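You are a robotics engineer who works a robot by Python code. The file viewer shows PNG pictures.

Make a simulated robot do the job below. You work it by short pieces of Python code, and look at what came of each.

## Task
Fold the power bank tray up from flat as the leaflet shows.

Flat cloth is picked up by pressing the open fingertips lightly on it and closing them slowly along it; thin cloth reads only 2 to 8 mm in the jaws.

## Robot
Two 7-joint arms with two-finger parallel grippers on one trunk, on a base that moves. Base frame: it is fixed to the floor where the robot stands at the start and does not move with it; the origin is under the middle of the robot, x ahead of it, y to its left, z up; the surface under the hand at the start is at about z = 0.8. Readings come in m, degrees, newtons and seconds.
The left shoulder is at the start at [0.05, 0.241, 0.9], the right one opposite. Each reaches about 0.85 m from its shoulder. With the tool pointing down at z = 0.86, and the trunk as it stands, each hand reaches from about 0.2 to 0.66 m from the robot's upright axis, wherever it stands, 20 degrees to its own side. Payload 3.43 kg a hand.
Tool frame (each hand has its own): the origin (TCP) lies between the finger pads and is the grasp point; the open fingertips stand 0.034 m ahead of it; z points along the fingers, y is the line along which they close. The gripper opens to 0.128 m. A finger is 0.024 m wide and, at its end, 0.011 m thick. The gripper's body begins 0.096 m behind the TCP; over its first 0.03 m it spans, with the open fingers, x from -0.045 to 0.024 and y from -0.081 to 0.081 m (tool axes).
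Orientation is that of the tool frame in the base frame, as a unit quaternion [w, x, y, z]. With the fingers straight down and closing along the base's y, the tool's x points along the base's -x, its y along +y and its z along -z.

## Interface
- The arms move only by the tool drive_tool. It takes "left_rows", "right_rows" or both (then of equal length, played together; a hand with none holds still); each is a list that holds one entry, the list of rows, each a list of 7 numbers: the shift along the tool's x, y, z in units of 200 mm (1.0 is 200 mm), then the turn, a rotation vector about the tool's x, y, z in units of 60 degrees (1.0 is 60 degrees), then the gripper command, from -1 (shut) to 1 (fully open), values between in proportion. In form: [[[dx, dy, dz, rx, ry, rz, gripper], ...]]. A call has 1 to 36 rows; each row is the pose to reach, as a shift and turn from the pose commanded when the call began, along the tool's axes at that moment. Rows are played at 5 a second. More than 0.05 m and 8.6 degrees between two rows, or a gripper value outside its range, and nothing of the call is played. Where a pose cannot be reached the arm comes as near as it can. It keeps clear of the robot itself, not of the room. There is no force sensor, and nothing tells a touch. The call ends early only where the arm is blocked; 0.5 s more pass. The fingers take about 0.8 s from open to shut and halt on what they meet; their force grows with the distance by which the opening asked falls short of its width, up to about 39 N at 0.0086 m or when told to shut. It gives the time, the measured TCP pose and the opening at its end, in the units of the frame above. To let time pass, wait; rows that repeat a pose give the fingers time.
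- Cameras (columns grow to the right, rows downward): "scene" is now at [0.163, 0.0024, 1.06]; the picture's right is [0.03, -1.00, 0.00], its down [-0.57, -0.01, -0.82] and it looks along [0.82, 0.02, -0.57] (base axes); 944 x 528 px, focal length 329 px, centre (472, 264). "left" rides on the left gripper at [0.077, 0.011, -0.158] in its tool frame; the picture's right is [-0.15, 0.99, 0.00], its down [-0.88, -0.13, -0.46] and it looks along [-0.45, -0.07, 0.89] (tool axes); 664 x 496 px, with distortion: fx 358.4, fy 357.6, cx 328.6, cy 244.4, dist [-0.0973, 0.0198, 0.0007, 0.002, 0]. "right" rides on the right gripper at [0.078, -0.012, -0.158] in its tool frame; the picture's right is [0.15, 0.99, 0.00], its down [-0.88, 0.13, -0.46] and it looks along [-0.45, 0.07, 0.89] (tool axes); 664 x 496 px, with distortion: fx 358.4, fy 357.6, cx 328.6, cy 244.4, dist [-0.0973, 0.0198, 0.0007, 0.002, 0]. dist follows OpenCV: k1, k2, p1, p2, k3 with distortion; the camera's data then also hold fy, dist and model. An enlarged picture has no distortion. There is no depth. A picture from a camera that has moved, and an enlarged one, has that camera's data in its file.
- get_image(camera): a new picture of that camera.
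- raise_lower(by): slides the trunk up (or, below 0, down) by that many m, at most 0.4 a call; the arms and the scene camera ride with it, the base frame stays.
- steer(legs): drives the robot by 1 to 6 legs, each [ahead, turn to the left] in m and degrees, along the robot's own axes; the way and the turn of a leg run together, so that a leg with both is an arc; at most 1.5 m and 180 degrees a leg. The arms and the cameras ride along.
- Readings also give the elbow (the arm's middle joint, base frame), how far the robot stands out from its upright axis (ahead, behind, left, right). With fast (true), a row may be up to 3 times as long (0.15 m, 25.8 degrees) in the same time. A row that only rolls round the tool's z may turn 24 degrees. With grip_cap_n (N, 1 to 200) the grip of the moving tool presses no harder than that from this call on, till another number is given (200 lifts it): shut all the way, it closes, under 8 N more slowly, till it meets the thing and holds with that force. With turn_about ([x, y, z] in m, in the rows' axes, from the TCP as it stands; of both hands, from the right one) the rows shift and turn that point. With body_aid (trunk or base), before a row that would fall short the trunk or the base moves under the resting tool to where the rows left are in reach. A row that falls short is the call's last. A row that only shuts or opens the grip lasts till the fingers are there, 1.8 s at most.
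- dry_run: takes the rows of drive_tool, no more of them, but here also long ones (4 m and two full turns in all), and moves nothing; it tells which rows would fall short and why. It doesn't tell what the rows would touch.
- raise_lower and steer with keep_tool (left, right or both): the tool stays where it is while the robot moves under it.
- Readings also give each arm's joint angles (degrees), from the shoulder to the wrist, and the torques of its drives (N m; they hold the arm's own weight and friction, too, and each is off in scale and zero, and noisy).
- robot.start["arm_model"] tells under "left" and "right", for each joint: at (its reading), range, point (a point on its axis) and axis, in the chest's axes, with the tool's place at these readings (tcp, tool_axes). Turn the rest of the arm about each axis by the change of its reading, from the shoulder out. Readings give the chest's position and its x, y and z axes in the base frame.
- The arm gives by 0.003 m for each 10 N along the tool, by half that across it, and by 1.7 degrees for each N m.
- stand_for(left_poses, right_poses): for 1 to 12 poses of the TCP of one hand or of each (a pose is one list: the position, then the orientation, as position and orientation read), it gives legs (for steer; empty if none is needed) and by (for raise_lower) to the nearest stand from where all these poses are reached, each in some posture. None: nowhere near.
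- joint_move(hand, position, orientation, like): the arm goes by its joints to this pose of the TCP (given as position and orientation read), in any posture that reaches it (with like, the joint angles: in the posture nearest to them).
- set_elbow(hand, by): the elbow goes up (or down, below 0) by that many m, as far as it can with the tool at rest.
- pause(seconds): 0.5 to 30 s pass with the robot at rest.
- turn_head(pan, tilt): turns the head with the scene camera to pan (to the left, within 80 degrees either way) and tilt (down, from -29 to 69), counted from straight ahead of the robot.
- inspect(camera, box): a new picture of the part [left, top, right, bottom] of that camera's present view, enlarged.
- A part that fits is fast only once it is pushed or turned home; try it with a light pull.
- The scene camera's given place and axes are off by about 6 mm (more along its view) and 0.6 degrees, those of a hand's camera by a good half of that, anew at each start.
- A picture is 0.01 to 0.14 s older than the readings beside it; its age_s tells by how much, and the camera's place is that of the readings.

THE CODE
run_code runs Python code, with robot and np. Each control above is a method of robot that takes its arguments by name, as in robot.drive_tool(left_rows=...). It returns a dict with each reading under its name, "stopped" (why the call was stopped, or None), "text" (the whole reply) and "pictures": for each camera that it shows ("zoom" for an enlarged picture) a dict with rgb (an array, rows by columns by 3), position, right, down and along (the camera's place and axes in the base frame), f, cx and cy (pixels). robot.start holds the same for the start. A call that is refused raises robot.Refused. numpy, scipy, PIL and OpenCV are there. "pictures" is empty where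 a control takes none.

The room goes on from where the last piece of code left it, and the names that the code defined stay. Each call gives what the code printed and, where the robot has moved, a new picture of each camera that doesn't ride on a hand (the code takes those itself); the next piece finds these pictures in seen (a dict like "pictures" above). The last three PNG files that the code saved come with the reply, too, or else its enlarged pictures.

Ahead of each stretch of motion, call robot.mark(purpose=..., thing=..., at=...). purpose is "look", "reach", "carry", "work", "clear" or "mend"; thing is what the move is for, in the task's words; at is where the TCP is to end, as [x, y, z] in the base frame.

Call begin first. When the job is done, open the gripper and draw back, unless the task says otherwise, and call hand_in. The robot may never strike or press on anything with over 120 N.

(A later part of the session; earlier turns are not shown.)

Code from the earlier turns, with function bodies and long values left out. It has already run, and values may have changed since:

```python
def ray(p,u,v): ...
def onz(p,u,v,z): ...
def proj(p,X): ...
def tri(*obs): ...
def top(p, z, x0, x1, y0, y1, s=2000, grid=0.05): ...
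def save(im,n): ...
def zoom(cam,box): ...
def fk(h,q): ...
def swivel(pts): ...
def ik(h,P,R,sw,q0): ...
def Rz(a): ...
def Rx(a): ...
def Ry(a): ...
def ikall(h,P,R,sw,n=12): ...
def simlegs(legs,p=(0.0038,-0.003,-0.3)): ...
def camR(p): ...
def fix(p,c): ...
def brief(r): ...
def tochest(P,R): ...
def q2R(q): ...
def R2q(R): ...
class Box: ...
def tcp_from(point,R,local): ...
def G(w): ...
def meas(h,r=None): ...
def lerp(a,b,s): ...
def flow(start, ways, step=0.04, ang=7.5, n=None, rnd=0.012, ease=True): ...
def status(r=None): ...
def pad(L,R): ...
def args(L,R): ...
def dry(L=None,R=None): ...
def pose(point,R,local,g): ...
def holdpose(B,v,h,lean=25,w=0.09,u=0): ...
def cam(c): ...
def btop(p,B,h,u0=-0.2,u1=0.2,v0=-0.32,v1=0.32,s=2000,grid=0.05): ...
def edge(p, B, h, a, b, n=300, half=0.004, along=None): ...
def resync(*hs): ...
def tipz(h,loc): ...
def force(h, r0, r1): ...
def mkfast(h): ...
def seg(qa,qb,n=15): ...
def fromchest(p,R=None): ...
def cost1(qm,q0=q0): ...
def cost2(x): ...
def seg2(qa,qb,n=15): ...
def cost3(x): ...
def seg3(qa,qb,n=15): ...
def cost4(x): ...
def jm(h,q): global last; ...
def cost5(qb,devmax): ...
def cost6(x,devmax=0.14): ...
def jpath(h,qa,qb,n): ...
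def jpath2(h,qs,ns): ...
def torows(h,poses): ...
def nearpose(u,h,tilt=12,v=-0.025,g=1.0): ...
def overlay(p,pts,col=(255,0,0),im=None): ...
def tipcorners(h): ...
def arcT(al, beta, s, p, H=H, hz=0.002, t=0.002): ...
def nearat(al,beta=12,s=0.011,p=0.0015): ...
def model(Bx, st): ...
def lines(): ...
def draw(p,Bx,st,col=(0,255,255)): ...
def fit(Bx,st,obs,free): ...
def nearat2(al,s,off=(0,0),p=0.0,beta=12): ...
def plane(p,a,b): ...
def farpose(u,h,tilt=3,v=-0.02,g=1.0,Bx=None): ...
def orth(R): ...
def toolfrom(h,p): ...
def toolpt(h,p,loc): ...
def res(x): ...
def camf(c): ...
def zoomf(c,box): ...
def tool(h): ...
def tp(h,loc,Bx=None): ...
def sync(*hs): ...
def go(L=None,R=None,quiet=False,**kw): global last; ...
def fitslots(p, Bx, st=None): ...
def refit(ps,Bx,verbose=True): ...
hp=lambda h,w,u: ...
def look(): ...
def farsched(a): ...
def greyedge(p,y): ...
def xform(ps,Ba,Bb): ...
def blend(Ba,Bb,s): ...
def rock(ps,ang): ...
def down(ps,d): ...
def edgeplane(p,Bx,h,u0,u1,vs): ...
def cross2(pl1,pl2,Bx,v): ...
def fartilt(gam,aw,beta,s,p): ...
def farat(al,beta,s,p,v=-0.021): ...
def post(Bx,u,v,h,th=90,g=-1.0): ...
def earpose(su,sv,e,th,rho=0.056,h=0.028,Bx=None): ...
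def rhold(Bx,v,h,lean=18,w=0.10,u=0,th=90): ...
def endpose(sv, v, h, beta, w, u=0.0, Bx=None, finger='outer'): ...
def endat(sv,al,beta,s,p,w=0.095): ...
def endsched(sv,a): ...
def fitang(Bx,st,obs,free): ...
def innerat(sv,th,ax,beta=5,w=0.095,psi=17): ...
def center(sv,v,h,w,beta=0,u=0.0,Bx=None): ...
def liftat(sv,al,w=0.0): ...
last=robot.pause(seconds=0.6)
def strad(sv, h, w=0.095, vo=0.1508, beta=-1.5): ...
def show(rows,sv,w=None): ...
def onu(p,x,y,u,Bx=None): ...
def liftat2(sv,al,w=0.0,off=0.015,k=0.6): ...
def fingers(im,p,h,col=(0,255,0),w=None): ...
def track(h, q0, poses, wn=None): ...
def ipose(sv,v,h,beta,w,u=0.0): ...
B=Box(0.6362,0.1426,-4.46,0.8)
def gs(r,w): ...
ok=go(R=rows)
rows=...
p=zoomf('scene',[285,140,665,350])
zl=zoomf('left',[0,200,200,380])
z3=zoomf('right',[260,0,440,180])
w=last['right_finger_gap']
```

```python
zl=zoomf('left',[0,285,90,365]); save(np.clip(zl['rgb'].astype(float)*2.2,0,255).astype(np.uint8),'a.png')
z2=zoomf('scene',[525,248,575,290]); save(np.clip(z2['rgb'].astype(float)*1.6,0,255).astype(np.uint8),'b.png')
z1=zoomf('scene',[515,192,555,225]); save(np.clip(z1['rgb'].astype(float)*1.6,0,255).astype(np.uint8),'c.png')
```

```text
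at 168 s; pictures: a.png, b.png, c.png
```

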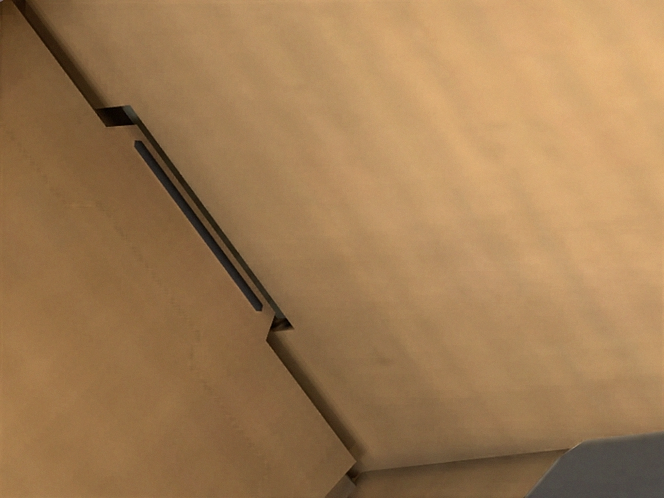

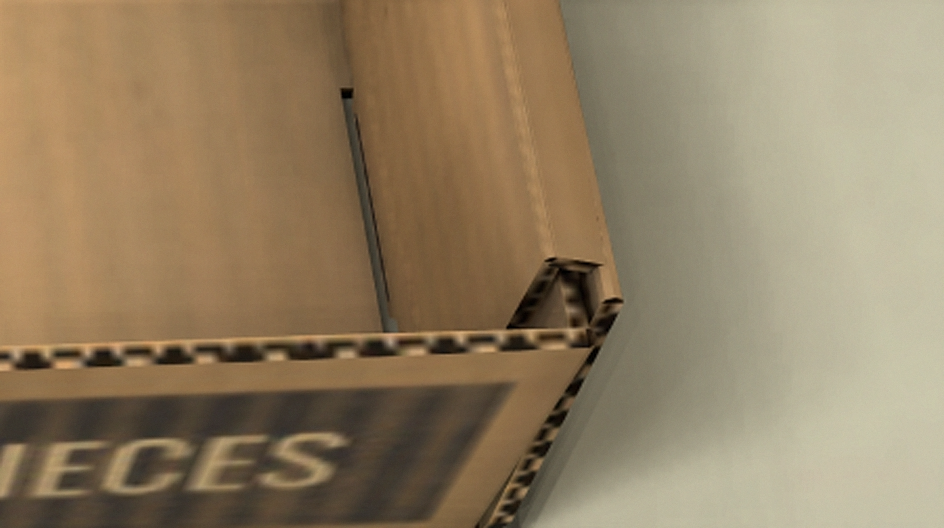

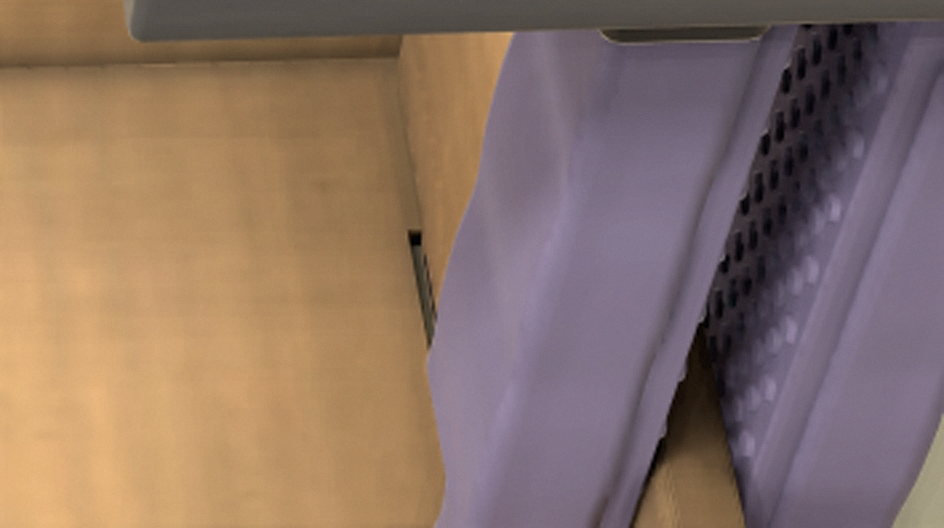

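```python
rows=[gs(endpose(-1,0.148,h,0,0.0095),0.0) for h in (0.0065,0.0058,0.0045,0.003,0.0025)]
go(R=rows,grip_cap_n=7)
print([l for l in last['text'].split('\n') if not any(l.startswith(k) for k in ('left','right','t:','trunk','robot','stands','chest','head'))])
def br(im,k=1.6): return np.clip(im.astype(float)*k,0,255).astype(np.uint8)
zl=zoomf('left',[0,285,90,365]); save(br(zl['rgb'],2.2),'a.png')
z2=zoomf('scene',[525,248,575,290]); save(br(z2['rgb']),'b.png')
p=zoomf('scene',[285,140,665,350]); save(p['rgb'],'c.png')
w=last['right_finger_gap']
print('inner pad',tp('right',(0,w/2,0.034)),'outer',tp('right',(0,-w/2,0.034)))
```

```text
t 169.4
  left err mm [ 1.5 -2.6  7.8] deg [-1.28 -0.1  -0.08] gap 0.0955 q [99, 21, -116, 94, -83, 67, -113] tq [9.47, -0.02, 2.29, -0.86, -0.29, -0.35, 0.08]
  right err mm [-1.1  1.7  5.2] deg [ 0.   -0.06 -0.45] gap 0.0091 q [74, 40, -83, 104, 78, -90, 67] tq [9.55, 0.64, 4.48, 1.06, -0.03, 0.31, 0.06]
[]
inner pad [-0.0011 -0.1371  0.0076] outer [-0.0012 -0.1462  0.0076]
at 170 s; pictures: scene, a.png, b.png, c.png
```

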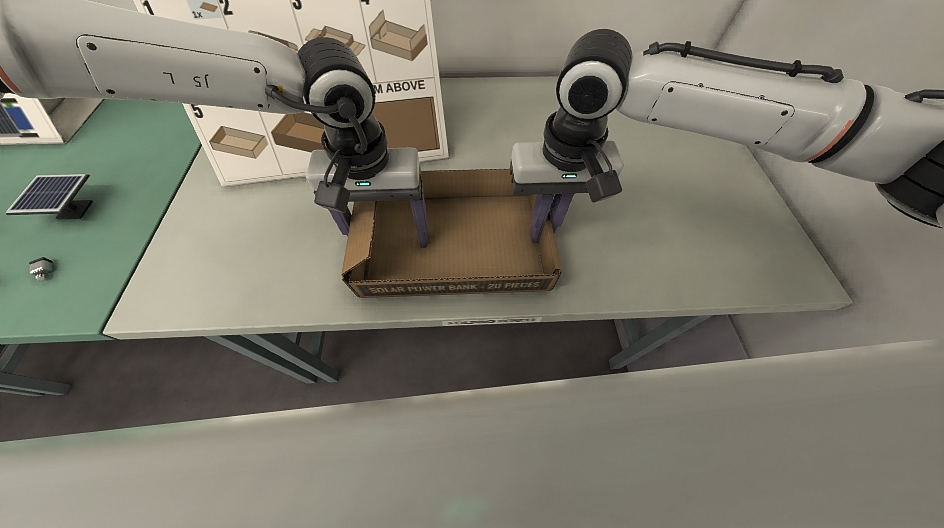

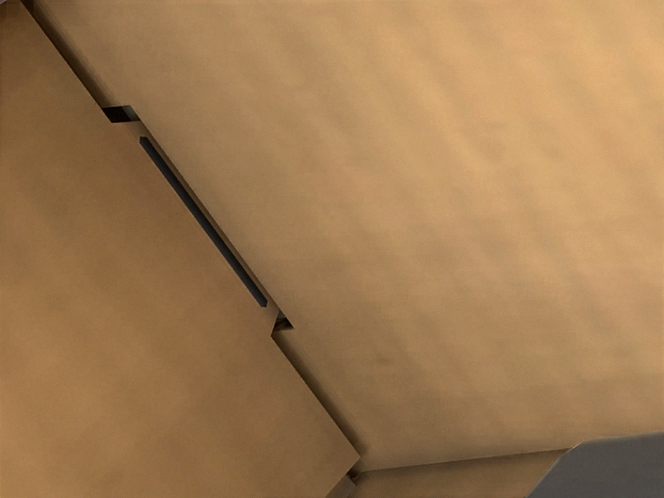

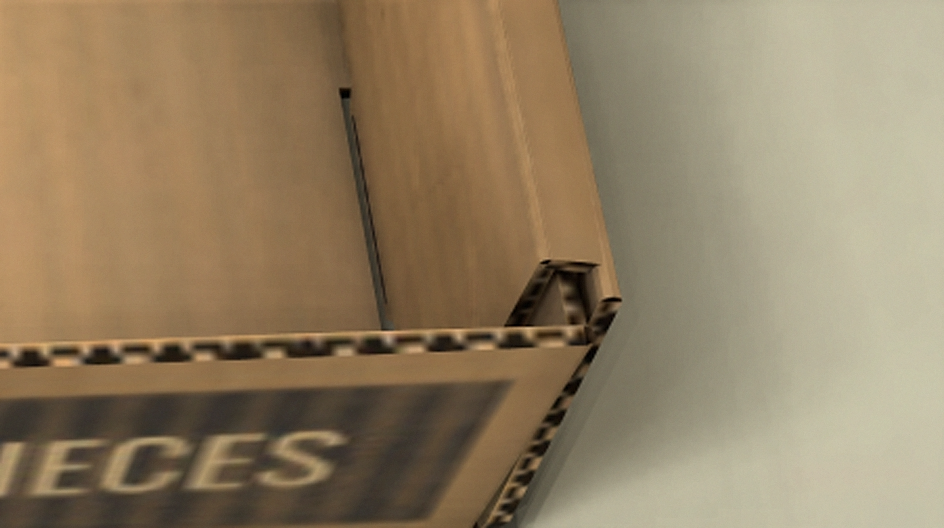

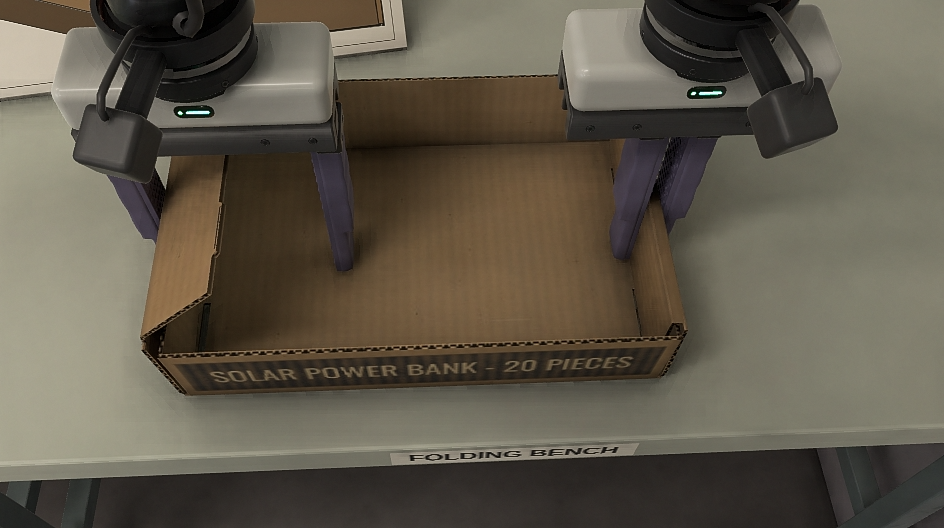

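```python
def onv(p,x,y,v,Bx=None):
    Bx=Bx or B; o,d=ray(p,x,y); ob=Bx.inv(o); db=Bx.R.T@d; t=(v-ob[1])/db[1]; return ob+t*db
s1=B.inv(onz(zl,133,106,0.803)); s2=B.inv(onz(zl,294,328,0.803)); print('slot edge',s1,s2)
vs=(s1[1]+s2[1])/2
for d in (0.0003,0.0008,0.0014):
    print(d,'edge',np.round(onv(zl,107,121,vs-d),4),np.round(onv(zl,272,334,vs-d),4),'bead',np.round(onv(zl,143,138,vs-d),4),np.round(onv(zl,265,305,vs-d),4),'tab corner',np.round(onv(zl,139,121,vs-d),4),np.round(onv(zl,282,313,vs-d),4))
print('scene: slot edge',B.inv(onz(z2,339,88,0.803)),'wall edge at slot end',B.inv(onz(z2,351,88,0.805)),'bead',B.inv(onz(z2,354,118,0.8035)))
print('h3',onu(z2,545,263,-0.0915),'h2',onu(z2,598,264,-0.0915),'outer top',onu(z2,620,299,-0.096))
za=zoomf('left',[10,298,45,328]); save(br(za['rgb'],2.4),'a.png')
zb=zoomf('left',[30,325,65,355]); save(br(zb['rgb'],2.4),'b.png')
```

```text
slot edge [ 0.0345 -0.1384  0.003 ] [ 0.0711 -0.1389  0.003 ]
0.0003 edge [ 0.0343 -0.1389  0.0061] [ 0.0697 -0.1389  0.0056] bead [ 0.0387 -0.1389  0.0039] [ 0.066  -0.1389  0.0041] tab corner [ 0.0366 -0.1389  0.0031] [ 0.0685 -0.1389  0.003 ]
0.0008 edge [ 0.0345 -0.1394  0.0057] [ 0.07   -0.1394  0.0052] bead [ 0.0389 -0.1394  0.0035] [ 0.0663 -0.1394  0.0037] tab corner [ 0.0369 -0.1394  0.0027] [ 0.0687 -0.1394  0.0027]
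0.0014 edge [ 0.0348 -0.14    0.0052] [ 0.0703 -0.14    0.0047] bead [ 0.0392 -0.14    0.0031] [ 0.0667 -0.14    0.0033] tab corner [ 0.0372 -0.14    0.0022] [ 0.0691 -0.14    0.0022]
scene: slot edge [-0.0342 -0.1365  0.003 ] wall edge at slot end [-0.0355 -0.1375  0.005 ] bead [-0.0391 -0.1376  0.0035]
h3 [-0.0915 -0.1401  0.0588] h2 [-0.0915 -0.1463  0.0581] outer top [-0.096 -0.148  0.058]
at 170 s; pictures: a.png, b.png
```

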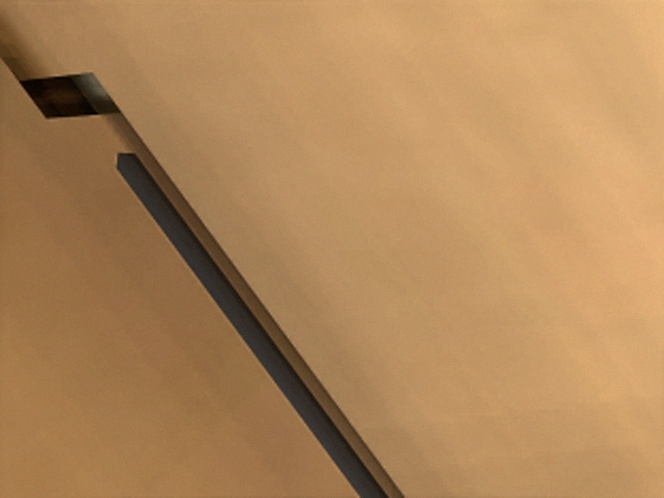

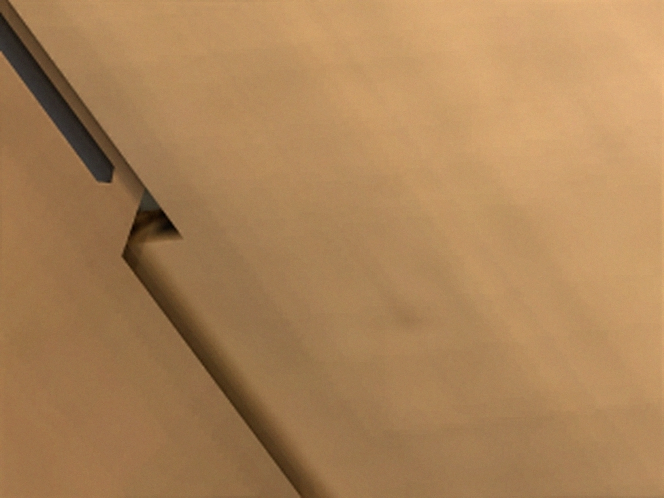

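```python
rows=[gs(endpose(-1,0.1485,h,0,0.0095),0.0) for h in (0.0025,0.001,-0.0005,-0.002,-0.003,-0.003)]
go(R=rows,grip_cap_n=20)
print([l for l in last['text'].split('\n') if not any(l.startswith(k) for k in ('left','right','t:','trunk','robot','stands','chest','head'))])
zl=zoomf('left',[0,285,90,365]); save(br(zl['rgb'],2.2),'a.png')
z2=zoomf('scene',[525,248,575,290]); save(br(z2['rgb']),'b.png')
p=zoomf('scene',[285,140,665,350]); save(p['rgb'],'c.png')
w=last['right_finger_gap']
print('inner pad',tp('right',(0,w/2,0.034)),'outer',tp('right',(0,-w/2,0.034)))
```

```text
t 171.1
  left err mm [ 2.1 -2.1  7.1] deg [-1.27 -0.16 -0.04] gap 0.0955 q [99, 21, -116, 94, -83, 67, -113] tq [8.93, 0.21, 2.45, -0.29, 0.14, -0.16, 0.07]
  right err mm [-1.4  0.1 11.2] deg [ 0.02  0.   -0.1 ] gap 0.0091 q [74, 40, -83, 104, 78, -90, 66] tq [6.37, -0.23, 0.88, -0.79, -0.53, 1.05, -0.19]
[]
inner pad [-0.0014 -0.1392  0.0082] outer [-0.0014 -0.1483  0.0082]
at 171 s; pictures: scene, a.png, b.png, c.png
```

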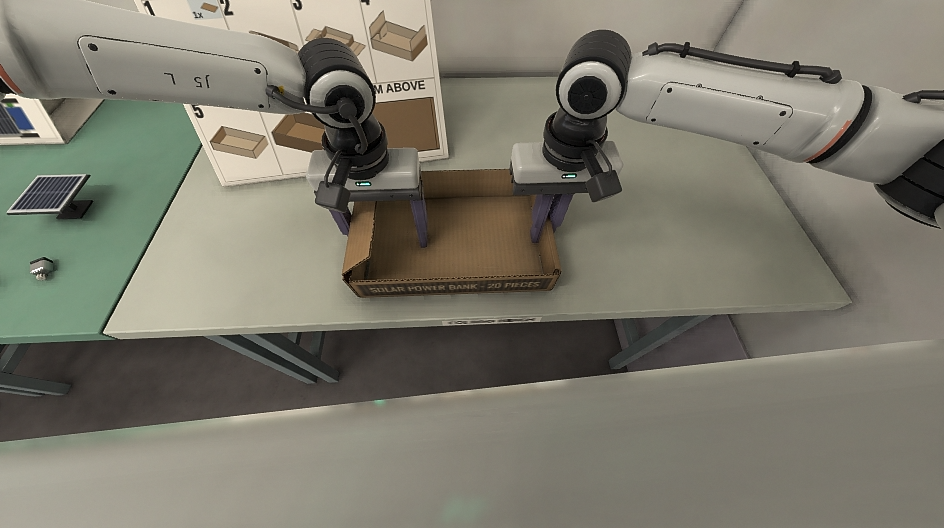

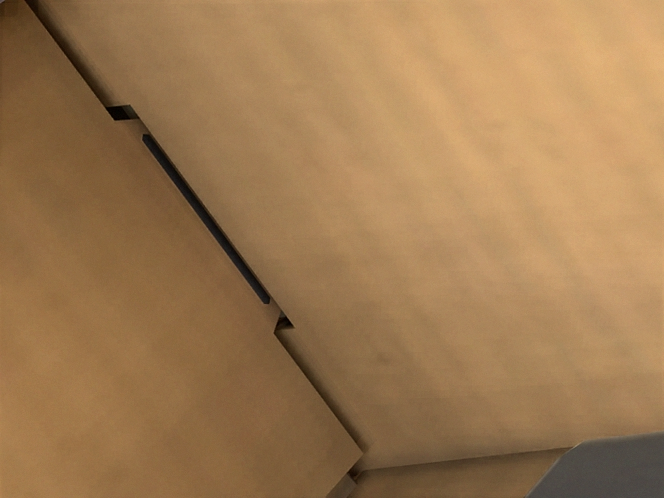

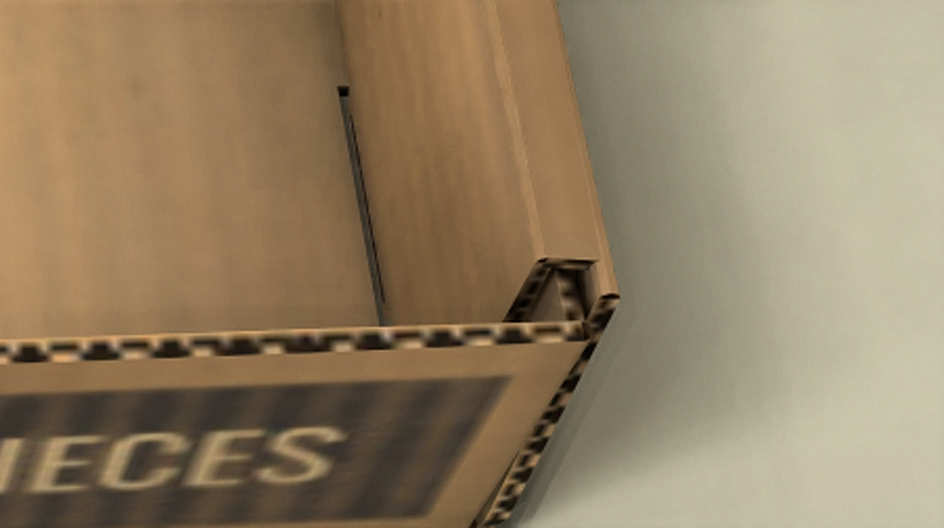

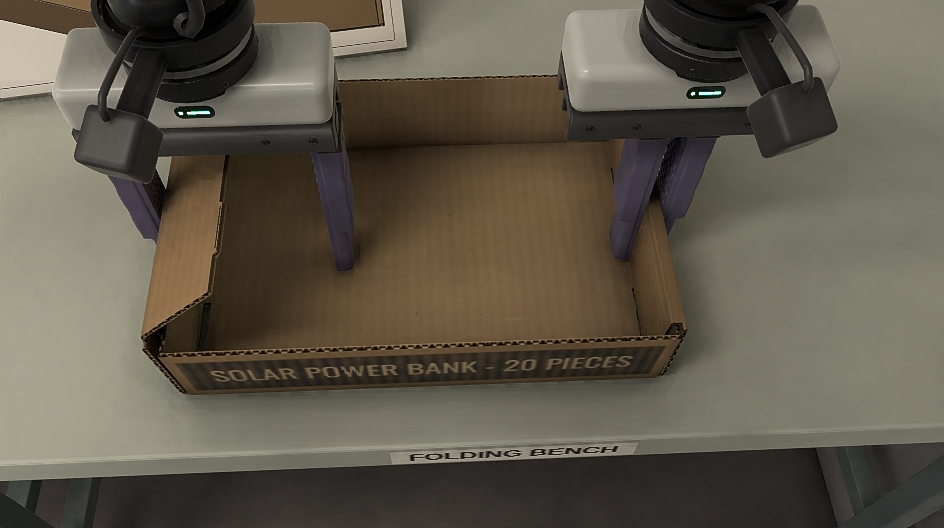

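```python
rows=[gs(endpose(-1,0.1485,h,0,0.0095),0.0) for h in (-0.003,-0.003,-0.003)]
go(R=rows,grip_cap_n=14)
print([l for l in last['text'].split('\n') if not any(l.startswith(k) for k in ('left','right','t:','trunk','robot','stands','chest','head'))])
zl=zoomf('left',[0,285,90,365]); save(br(zl['rgb'],2.2),'a.png')
z2=zoomf('scene',[525,248,575,290]); save(br(z2['rgb']),'b.png')
z3=zoomf('scene',[510,215,570,255]); save(br(fingers(z3['rgb'].copy(),z3,'right')),'c.png')
w=last['right_finger_gap']
print('inner pad',tp('right',(0,w/2,0.034)),'outer',tp('right',(0,-w/2,0.034)),'left tip',tp('left',(0,-0.0475,0.034)))
```

```text
t 171.7
  left err mm [ 2.1 -2.1  7.1] deg [-1.27 -0.15 -0.02] gap 0.0955 q [99, 21, -116, 94, -83, 67, -113] tq [9.22, 0.27, 2.4, -0.4, -0.03, -0.06, 0.08]
  right err mm [-0.2  0.6  9.9] deg [-0.01 -0.11 -0.21] gap 0.0091 q [74, 40, -83, 104, 78, -89, 66] tq [6.42, 0.88, 1.08, -0.17, -0.65, 0.75, -0.04]
[]
inner pad [-0.0002 -0.1386  0.0069] outer [-0.0002 -0.1477  0.0069] left tip [0.0018 0.058  0.0031]
at 172 s; pictures: scene, a.png, b.png, c.png
```

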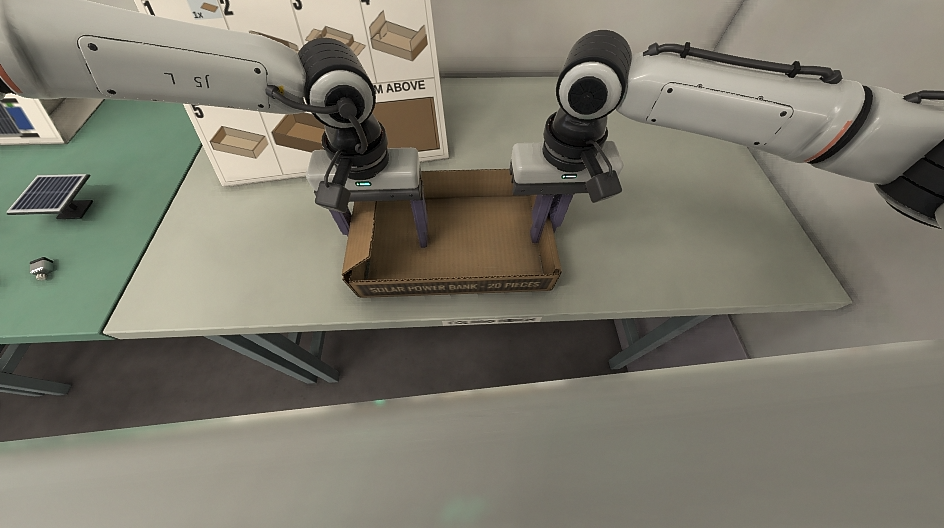

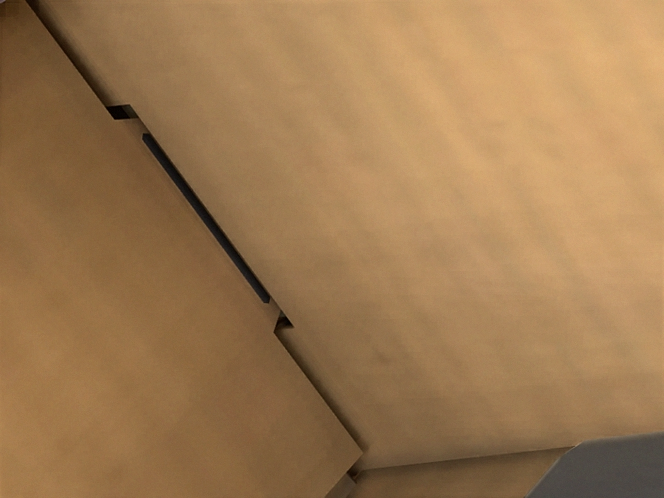

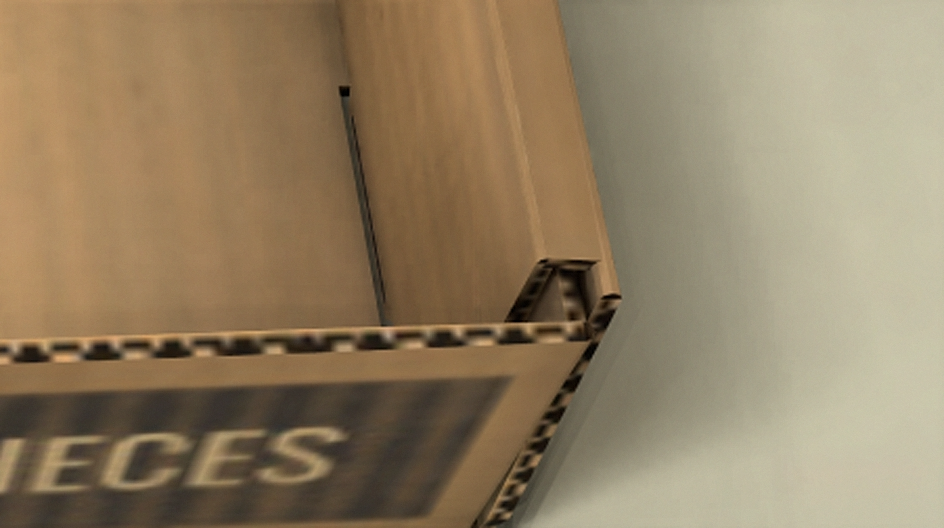

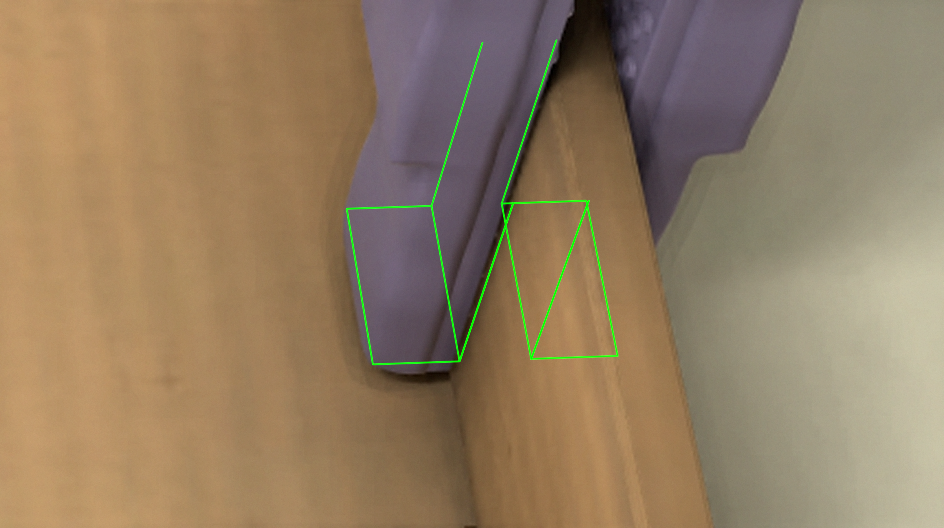

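```python
rows=[gs(endpose(-1,0.1485,0.001,0,0.0095),0.0),gs(endpose(-1,0.148,0.004,0,0.0095),0.016),gs(endpose(-1,0.148,0.0045,0,0.0095),0.016),gs(endpose(-1,0.148,0.0055,0,0.0095),0.016),gs(endpose(-1,0.148,0.006,0,0.0095),0.016)]
go(R=rows)
print([l for l in last['text'].split('\n') if not any(l.startswith(k) for k in ('left','right','t:','trunk','robot','stands','chest','head'))])
zl=zoomf('left',[0,285,90,365]); save(br(zl['rgb'],2.2),'a.png')
z2=zoomf('scene',[525,248,575,290]); save(br(z2['rgb']),'b.png')
save(camf('right')['rgb'],'c.png')
w=last['right_finger_gap']
print('inner pad',tp('right',(0,w/2,0.034)),'outer',tp('right',(0,-w/2,0.034)),'left tip',tp('left',(0,-0.0475,0.034)))
```

```text
t 172.9
  left err mm [ 0.1 -2.6  7.4] deg [-1.32 -0.02  0.11] gap 0.0955 q [99, 21, -116, 94, -83, 67, -113] tq [9.25, -0.05, 2.44, -1.25, -0.51, -0.39, 0.02]
  right err mm [-0.7  0.3  1.1] deg [-0.01  0.32 -0.11] gap 0.0161 q [74, 40, -83, 104, 78, -90, 66] tq [13.56, 0.68, 7.86, 1.02, 0.05, -0.1, 0.0]
[]
inner pad [-0.0009 -0.1349  0.0071] outer [-0.001  -0.151   0.0071] left tip [-0.0002  0.0574  0.0035]
at 173 s; pictures: scene, a.png, b.png, c.png
```

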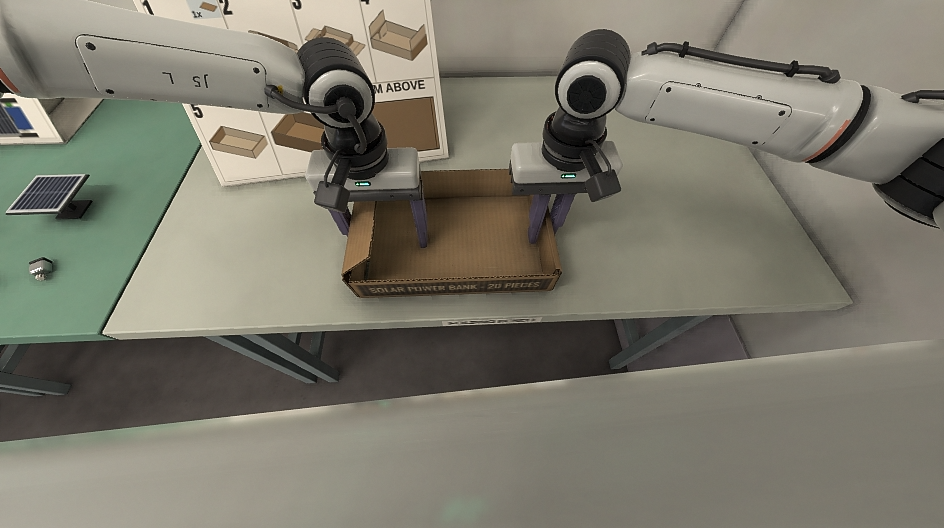

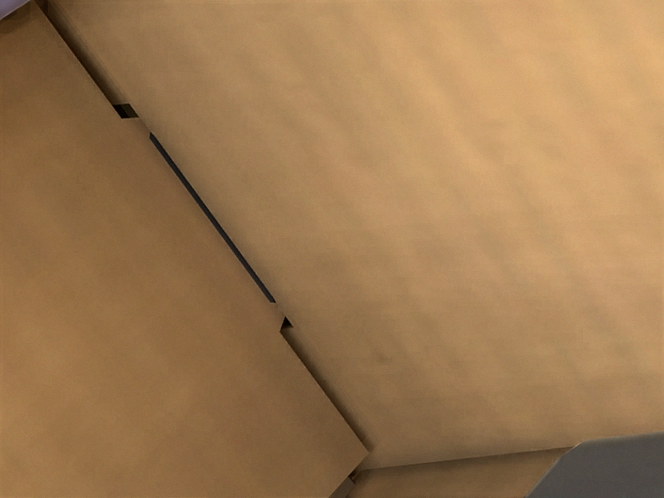

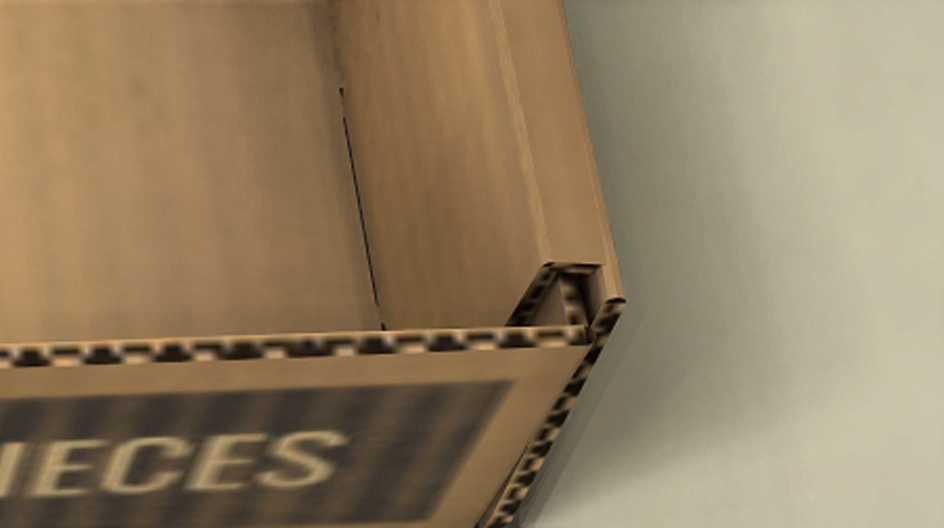

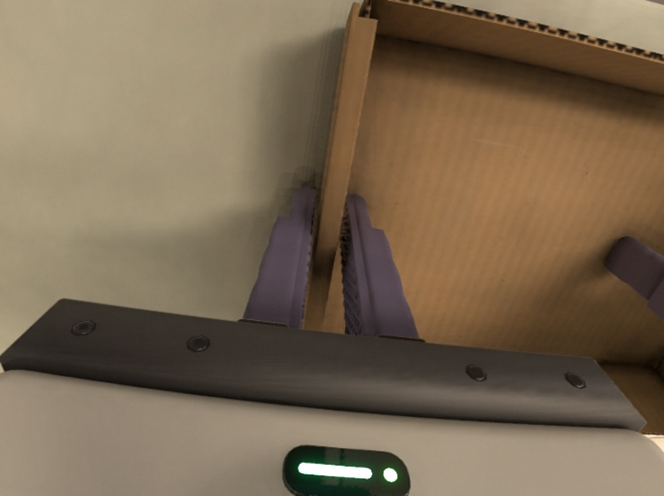

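```python
rows=[center(-1,0.143,0.014,0.022),center(-1,0.143,0.036,0.024),center(-1,0.1435,0.060,0.024),center(-1,0.147,0.072,0.024),ipose(-1,0.1415,0.072,0,0.024),ipose(-1,0.1418,0.067,0,0.024)]
robot.mark(purpose='work',thing='top of the right inner wall',at=[float(x) for x in ipose(-1,0.1418,0.06,0,0.024)[0]])
go(R=rows,grip_cap_n=200)
zl=zoomf('left',[0,285,90,365]); save(br(zl['rgb'],2.2),'a.png')
z3=zoomf('scene',[515,195,585,245]); save(br(fingers(z3['rgb'].copy(),z3,'right')),'b.png')
q=zoomf('right',[270,140,400,260]); save(br(q['rgb']),'c.png')
w=last['right_finger_gap']
print('inner pad',tp('right',(0,w/2,0.034)),'outer',tp('right',(0,-w/2,0.034)),'left tip',tp('left',(0,-0.0475,0.034)))
```

```text
t 174.4
  left err mm [ 0.1 -2.5  7.4] deg [-1.32 -0.    0.12] gap 0.0955 q [99, 21, -116, 94, -83, 67, -113] tq [9.48, 0.45, 2.51, -0.91, -0.53, -0.56, 0.01]
  right err mm [-0.6  0.5  1.3] deg [-0.04  0.33 -0.14] gap 0.0241 q [80, 42, -80, 106, 84, -96, 66] tq [12.92, 0.59, 7.6, 0.39, -0.08, 0.02, 0.06]
inner pad [-0.0008 -0.1413  0.0683] outer [-0.0008 -0.1654  0.0684] left tip [-0.0001  0.0574  0.0035]
at 174 s; pictures: scene, a.png, b.png, c.png
```

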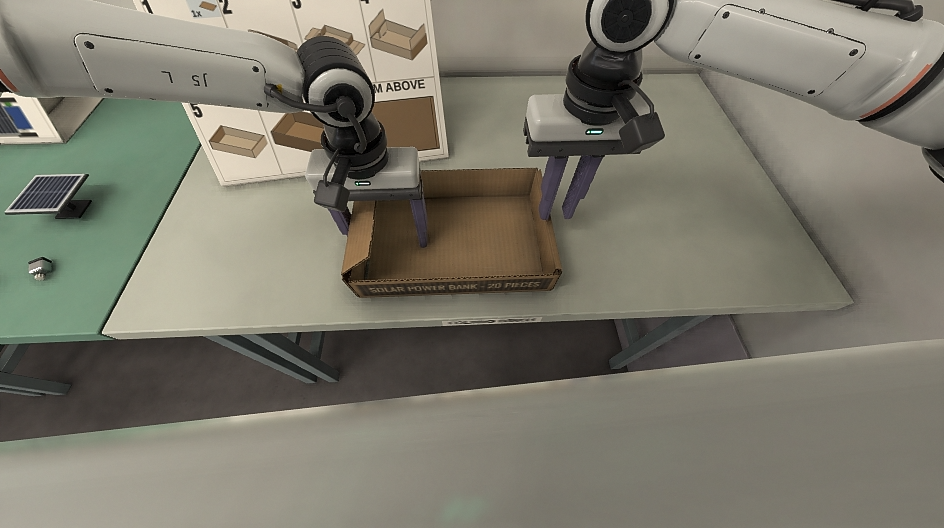

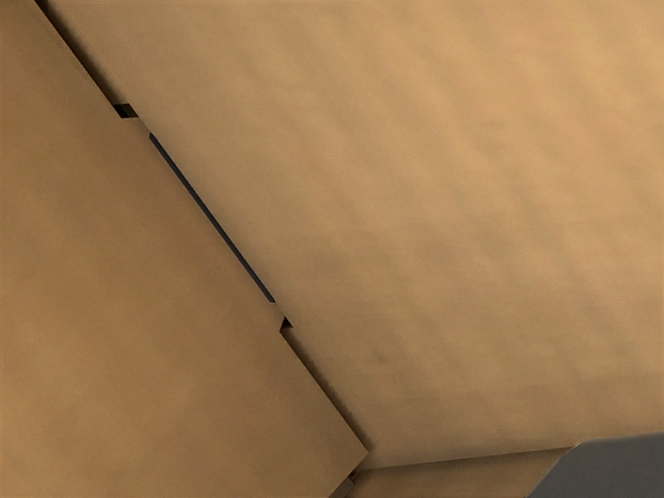

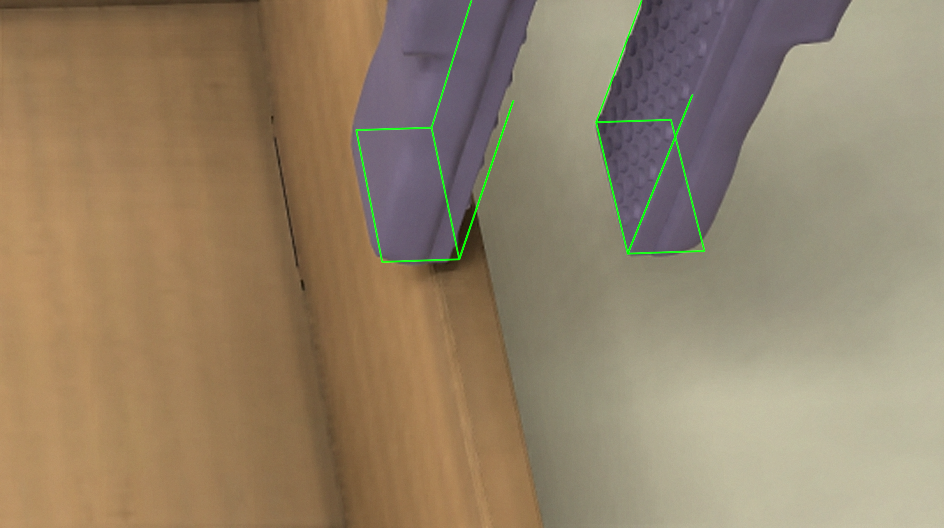

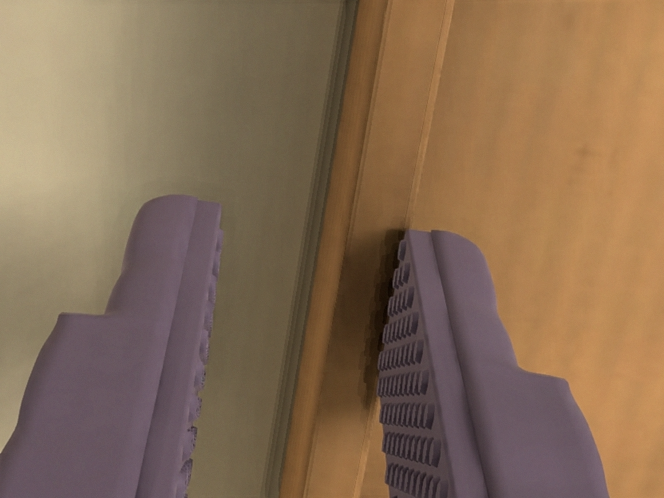

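```python
rows=[ipose(-1,0.1446,h,0,0.024) for h in (0.0655,0.062,0.059,0.0565,0.055)]
go(R=rows)
print([l for l in last['text'].split('\n') if not any(l.startswith(k) for k in ('left','right','t:','trunk','robot','stands','chest','head'))])
zl=zoomf('left',[0,285,90,365]); save(br(zl['rgb'],2.2),'a.png')
z2=zoomf('scene',[525,248,575,290]); save(br(z2['rgb']),'b.png')
q=zoomf('right',[270,140,400,260]); save(br(q['rgb']),'c.png')
w=last['right_finger_gap']
print('inner pad',tp('right',(0,w/2,0.034)),'outer',tp('right',(0,-w/2,0.034)),'left tip',tp('left',(0,-0.0475,0.034)))
```

```text
t 175.7
  left err mm [-0.  -2.5  7.4] deg [-1.33 -0.11  0.12] gap 0.0955 q [99, 21, -116, 94, -83, 67, -113] tq [9.46, -0.09, 2.23, -0.39, -0.15, -0.06, 0.1]
  right err mm [-1.1  1.   8.7] deg [ 0.53 -0.01 -0.05] gap 0.0239 q [80, 43, -80, 107, 84, -94, 66] tq [6.9, 0.73, 2.12, -0.64, -0.54, 0.46, 0.01]
[]
inner pad [-0.0012 -0.1434  0.0638] outer [-0.0012 -0.1673  0.0636] left tip [-0.0002  0.0574  0.0035]
at 176 s; pictures: scene, a.png, b.png, c.png
```

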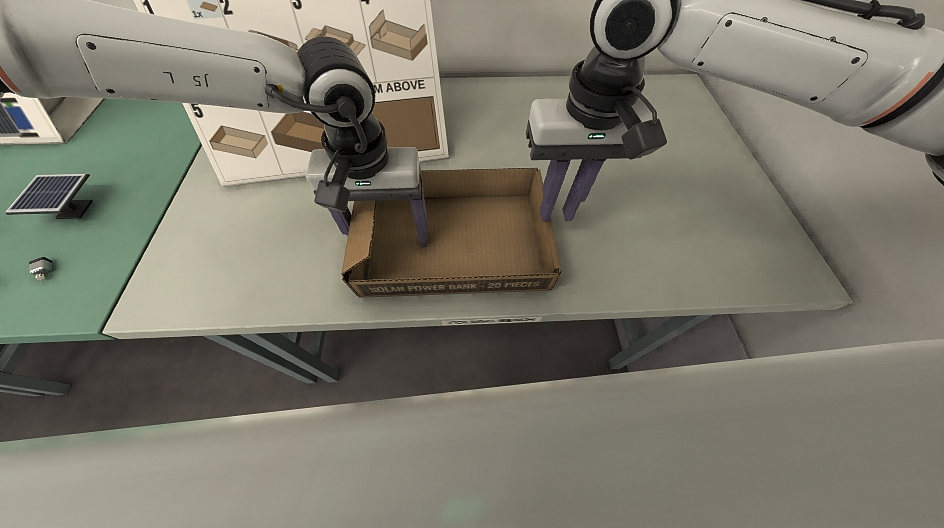

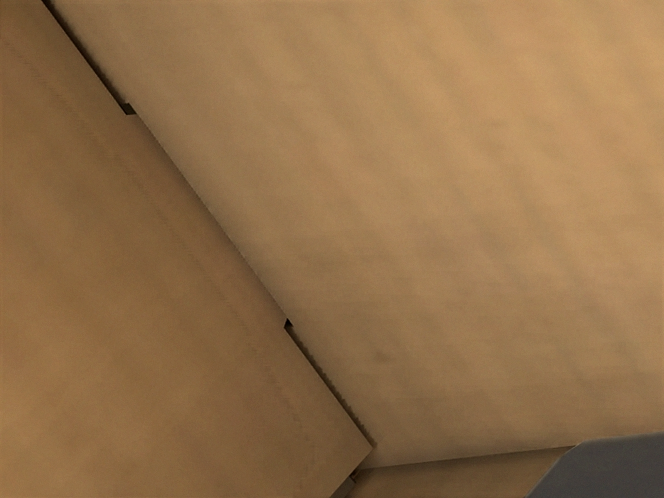

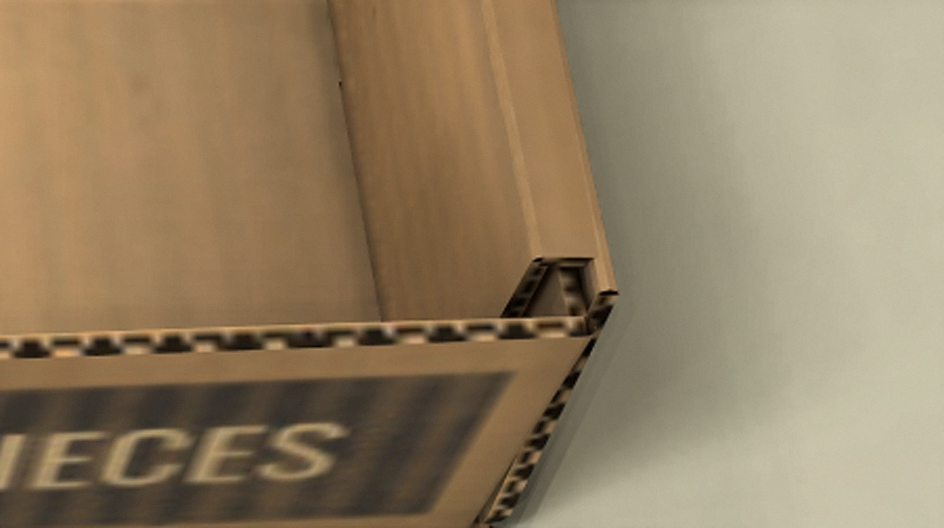

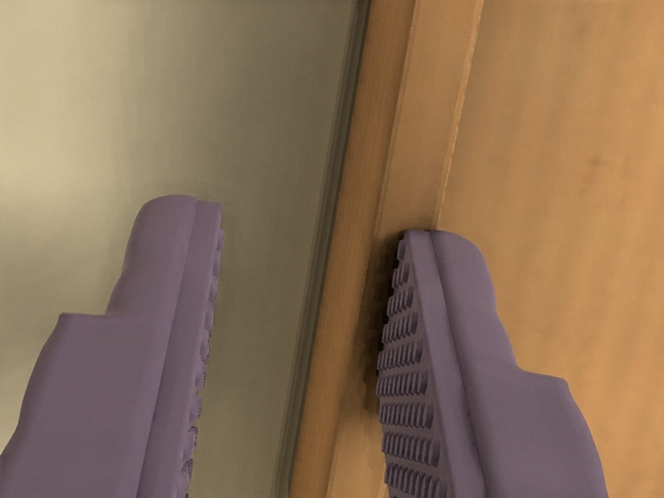

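```python
rows=[ipose(-1,0.1446,0.0645,0,0.024),gs(center(-1,0.154,0.073,0),0.095),center(-1,0.138,0.077,0.095,-0.5),center(-1,0.121,0.075,0.095,-1),center(-1,0.113,0.063,0.095,-1.5)]+[strad(-1,h,0.095,0.160) for h in (0.040,0.018,0.006,0.0005,-0.0035)]
show(rows,-1)
robot.mark(purpose='reach',thing='floor of the tray, to hold it',at=[float(x) for x in rows[-1][0]])
go(R=rows)
zl=zoomf('left',[0,285,90,365]); save(br(zl['rgb'],2.2),'a.png')
z2=zoomf('scene',[525,248,575,290]); save(br(z2['rgb']),'b.png')
p=zoomf('scene',[285,140,665,350]); save(p['rgb'],'c.png')
w=last['right_finger_gap']
print('inner pad',tp('right',(0,w/2,0.034)),'outer',tp('right',(0,-w/2,0.034)),'left tip',tp('left',(0,-0.0475,0.034)))
```

```text
outer [ 0.     -0.1686  0.0645] inner [ 0.     -0.1446  0.0645] beta 0.0 w 0.024
outer [ 0.     -0.2015  0.073 ] inner [-0.     -0.1065  0.073 ] beta 0.0 w 0.095
outer [ 0.     -0.1855  0.0774] inner [ 0.     -0.0905  0.0766] beta -0.5 w 0.095
outer [ 0.     -0.1685  0.0758] inner [-0.     -0.0735  0.0742] beta -1.0 w 0.095
outer [-0.     -0.1605  0.0642] inner [ 0.     -0.0655  0.0618] beta -1.5 w 0.095
outer [-0.     -0.16    0.0425] inner [ 0.    -0.065  0.04 ] beta -1.5 w 0.095
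outer [-0.     -0.16    0.0205] inner [ 0.    -0.065  0.018] beta -1.5 w 0.095
outer [-0.     -0.16    0.0085] inner [ 0.    -0.065  0.006] beta -1.5 w 0.095
outer [-0.    -0.16   0.003] inner [ 0.     -0.065   0.0005] beta -1.5 w 0.095
outer [-0.    -0.16  -0.001] inner [ 0.     -0.065  -0.0035] beta -1.5 w 0.095
t 178.0
  left err mm [ 0.1 -2.6  7.4] deg [-1.33 -0.03  0.14] gap 0.0955 q [99, 21, -116, 94, -83, 67, -113] tq [9.2, -0.39, 2.49, -0.99, -0.29, -0.41, 0.0]
  right err mm [-2.2  0.   6. ] deg [ 0.53 -0.25 -0.14] gap 0.0948 q [75, 34, -85, 102, 77, -90, 70] tq [8.95, -0.06, 3.7, 0.34, -0.11, 0.52, 0.0]
inner pad [-0.0019 -0.0649  0.0029] outer [-0.0022 -0.1597  0.0045] left tip [-0.0001  0.0573  0.0035]
at 178 s; pictures: scene, a.png, b.png, c.png
```

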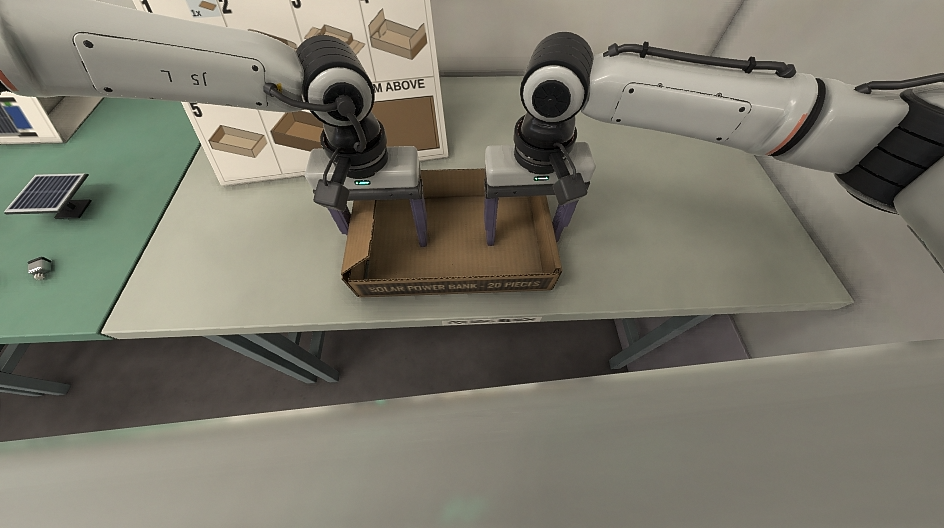

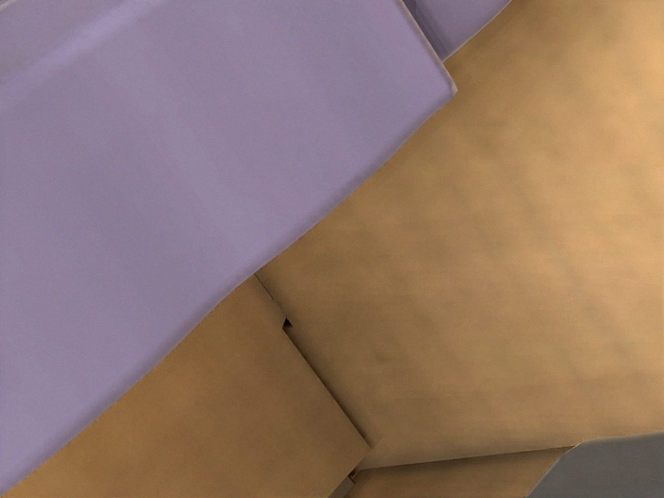

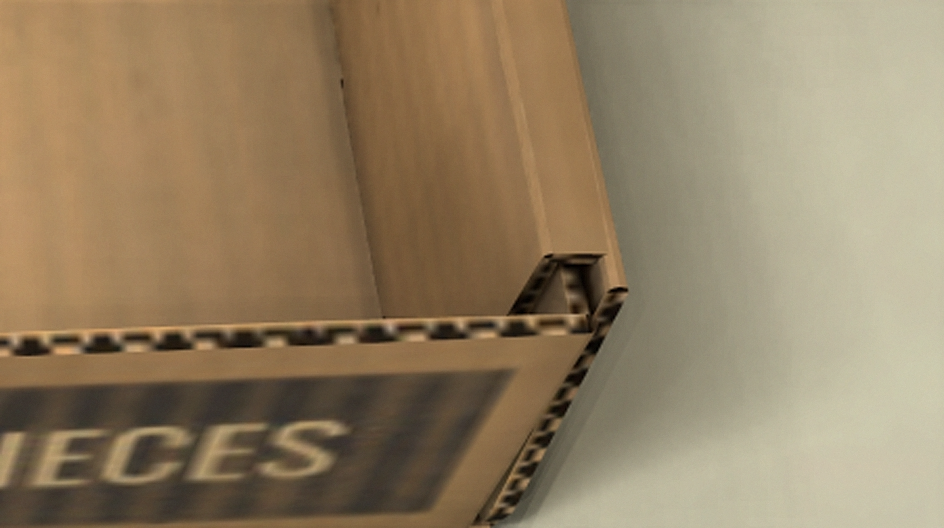

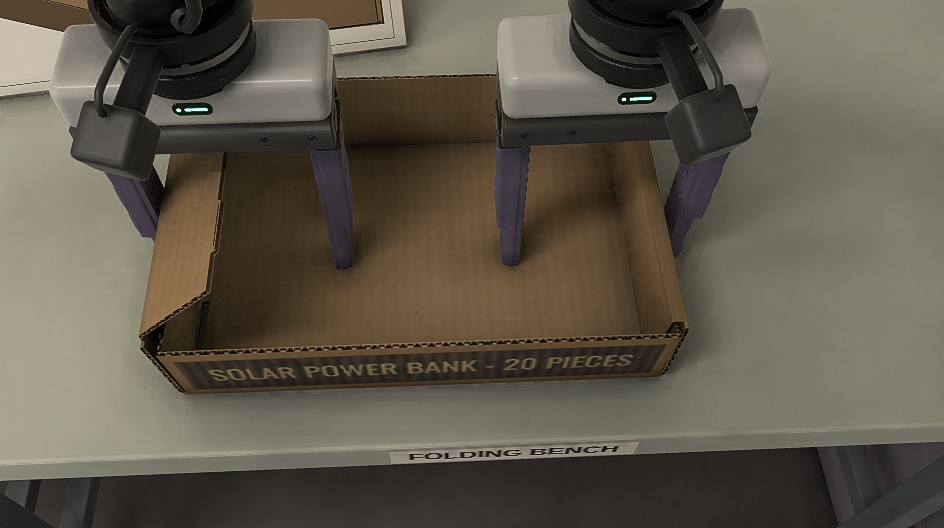

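```python
z=zoomf('scene',[330,215,410,300]); save(z['rgb'],'a.png')
q=camf('left'); save(q['rgb'],'b.png')
qr=camf('right'); save(qr['rgb'],'c.png')
```

```text
at 178 s; pictures: a.png, b.png, c.png
```

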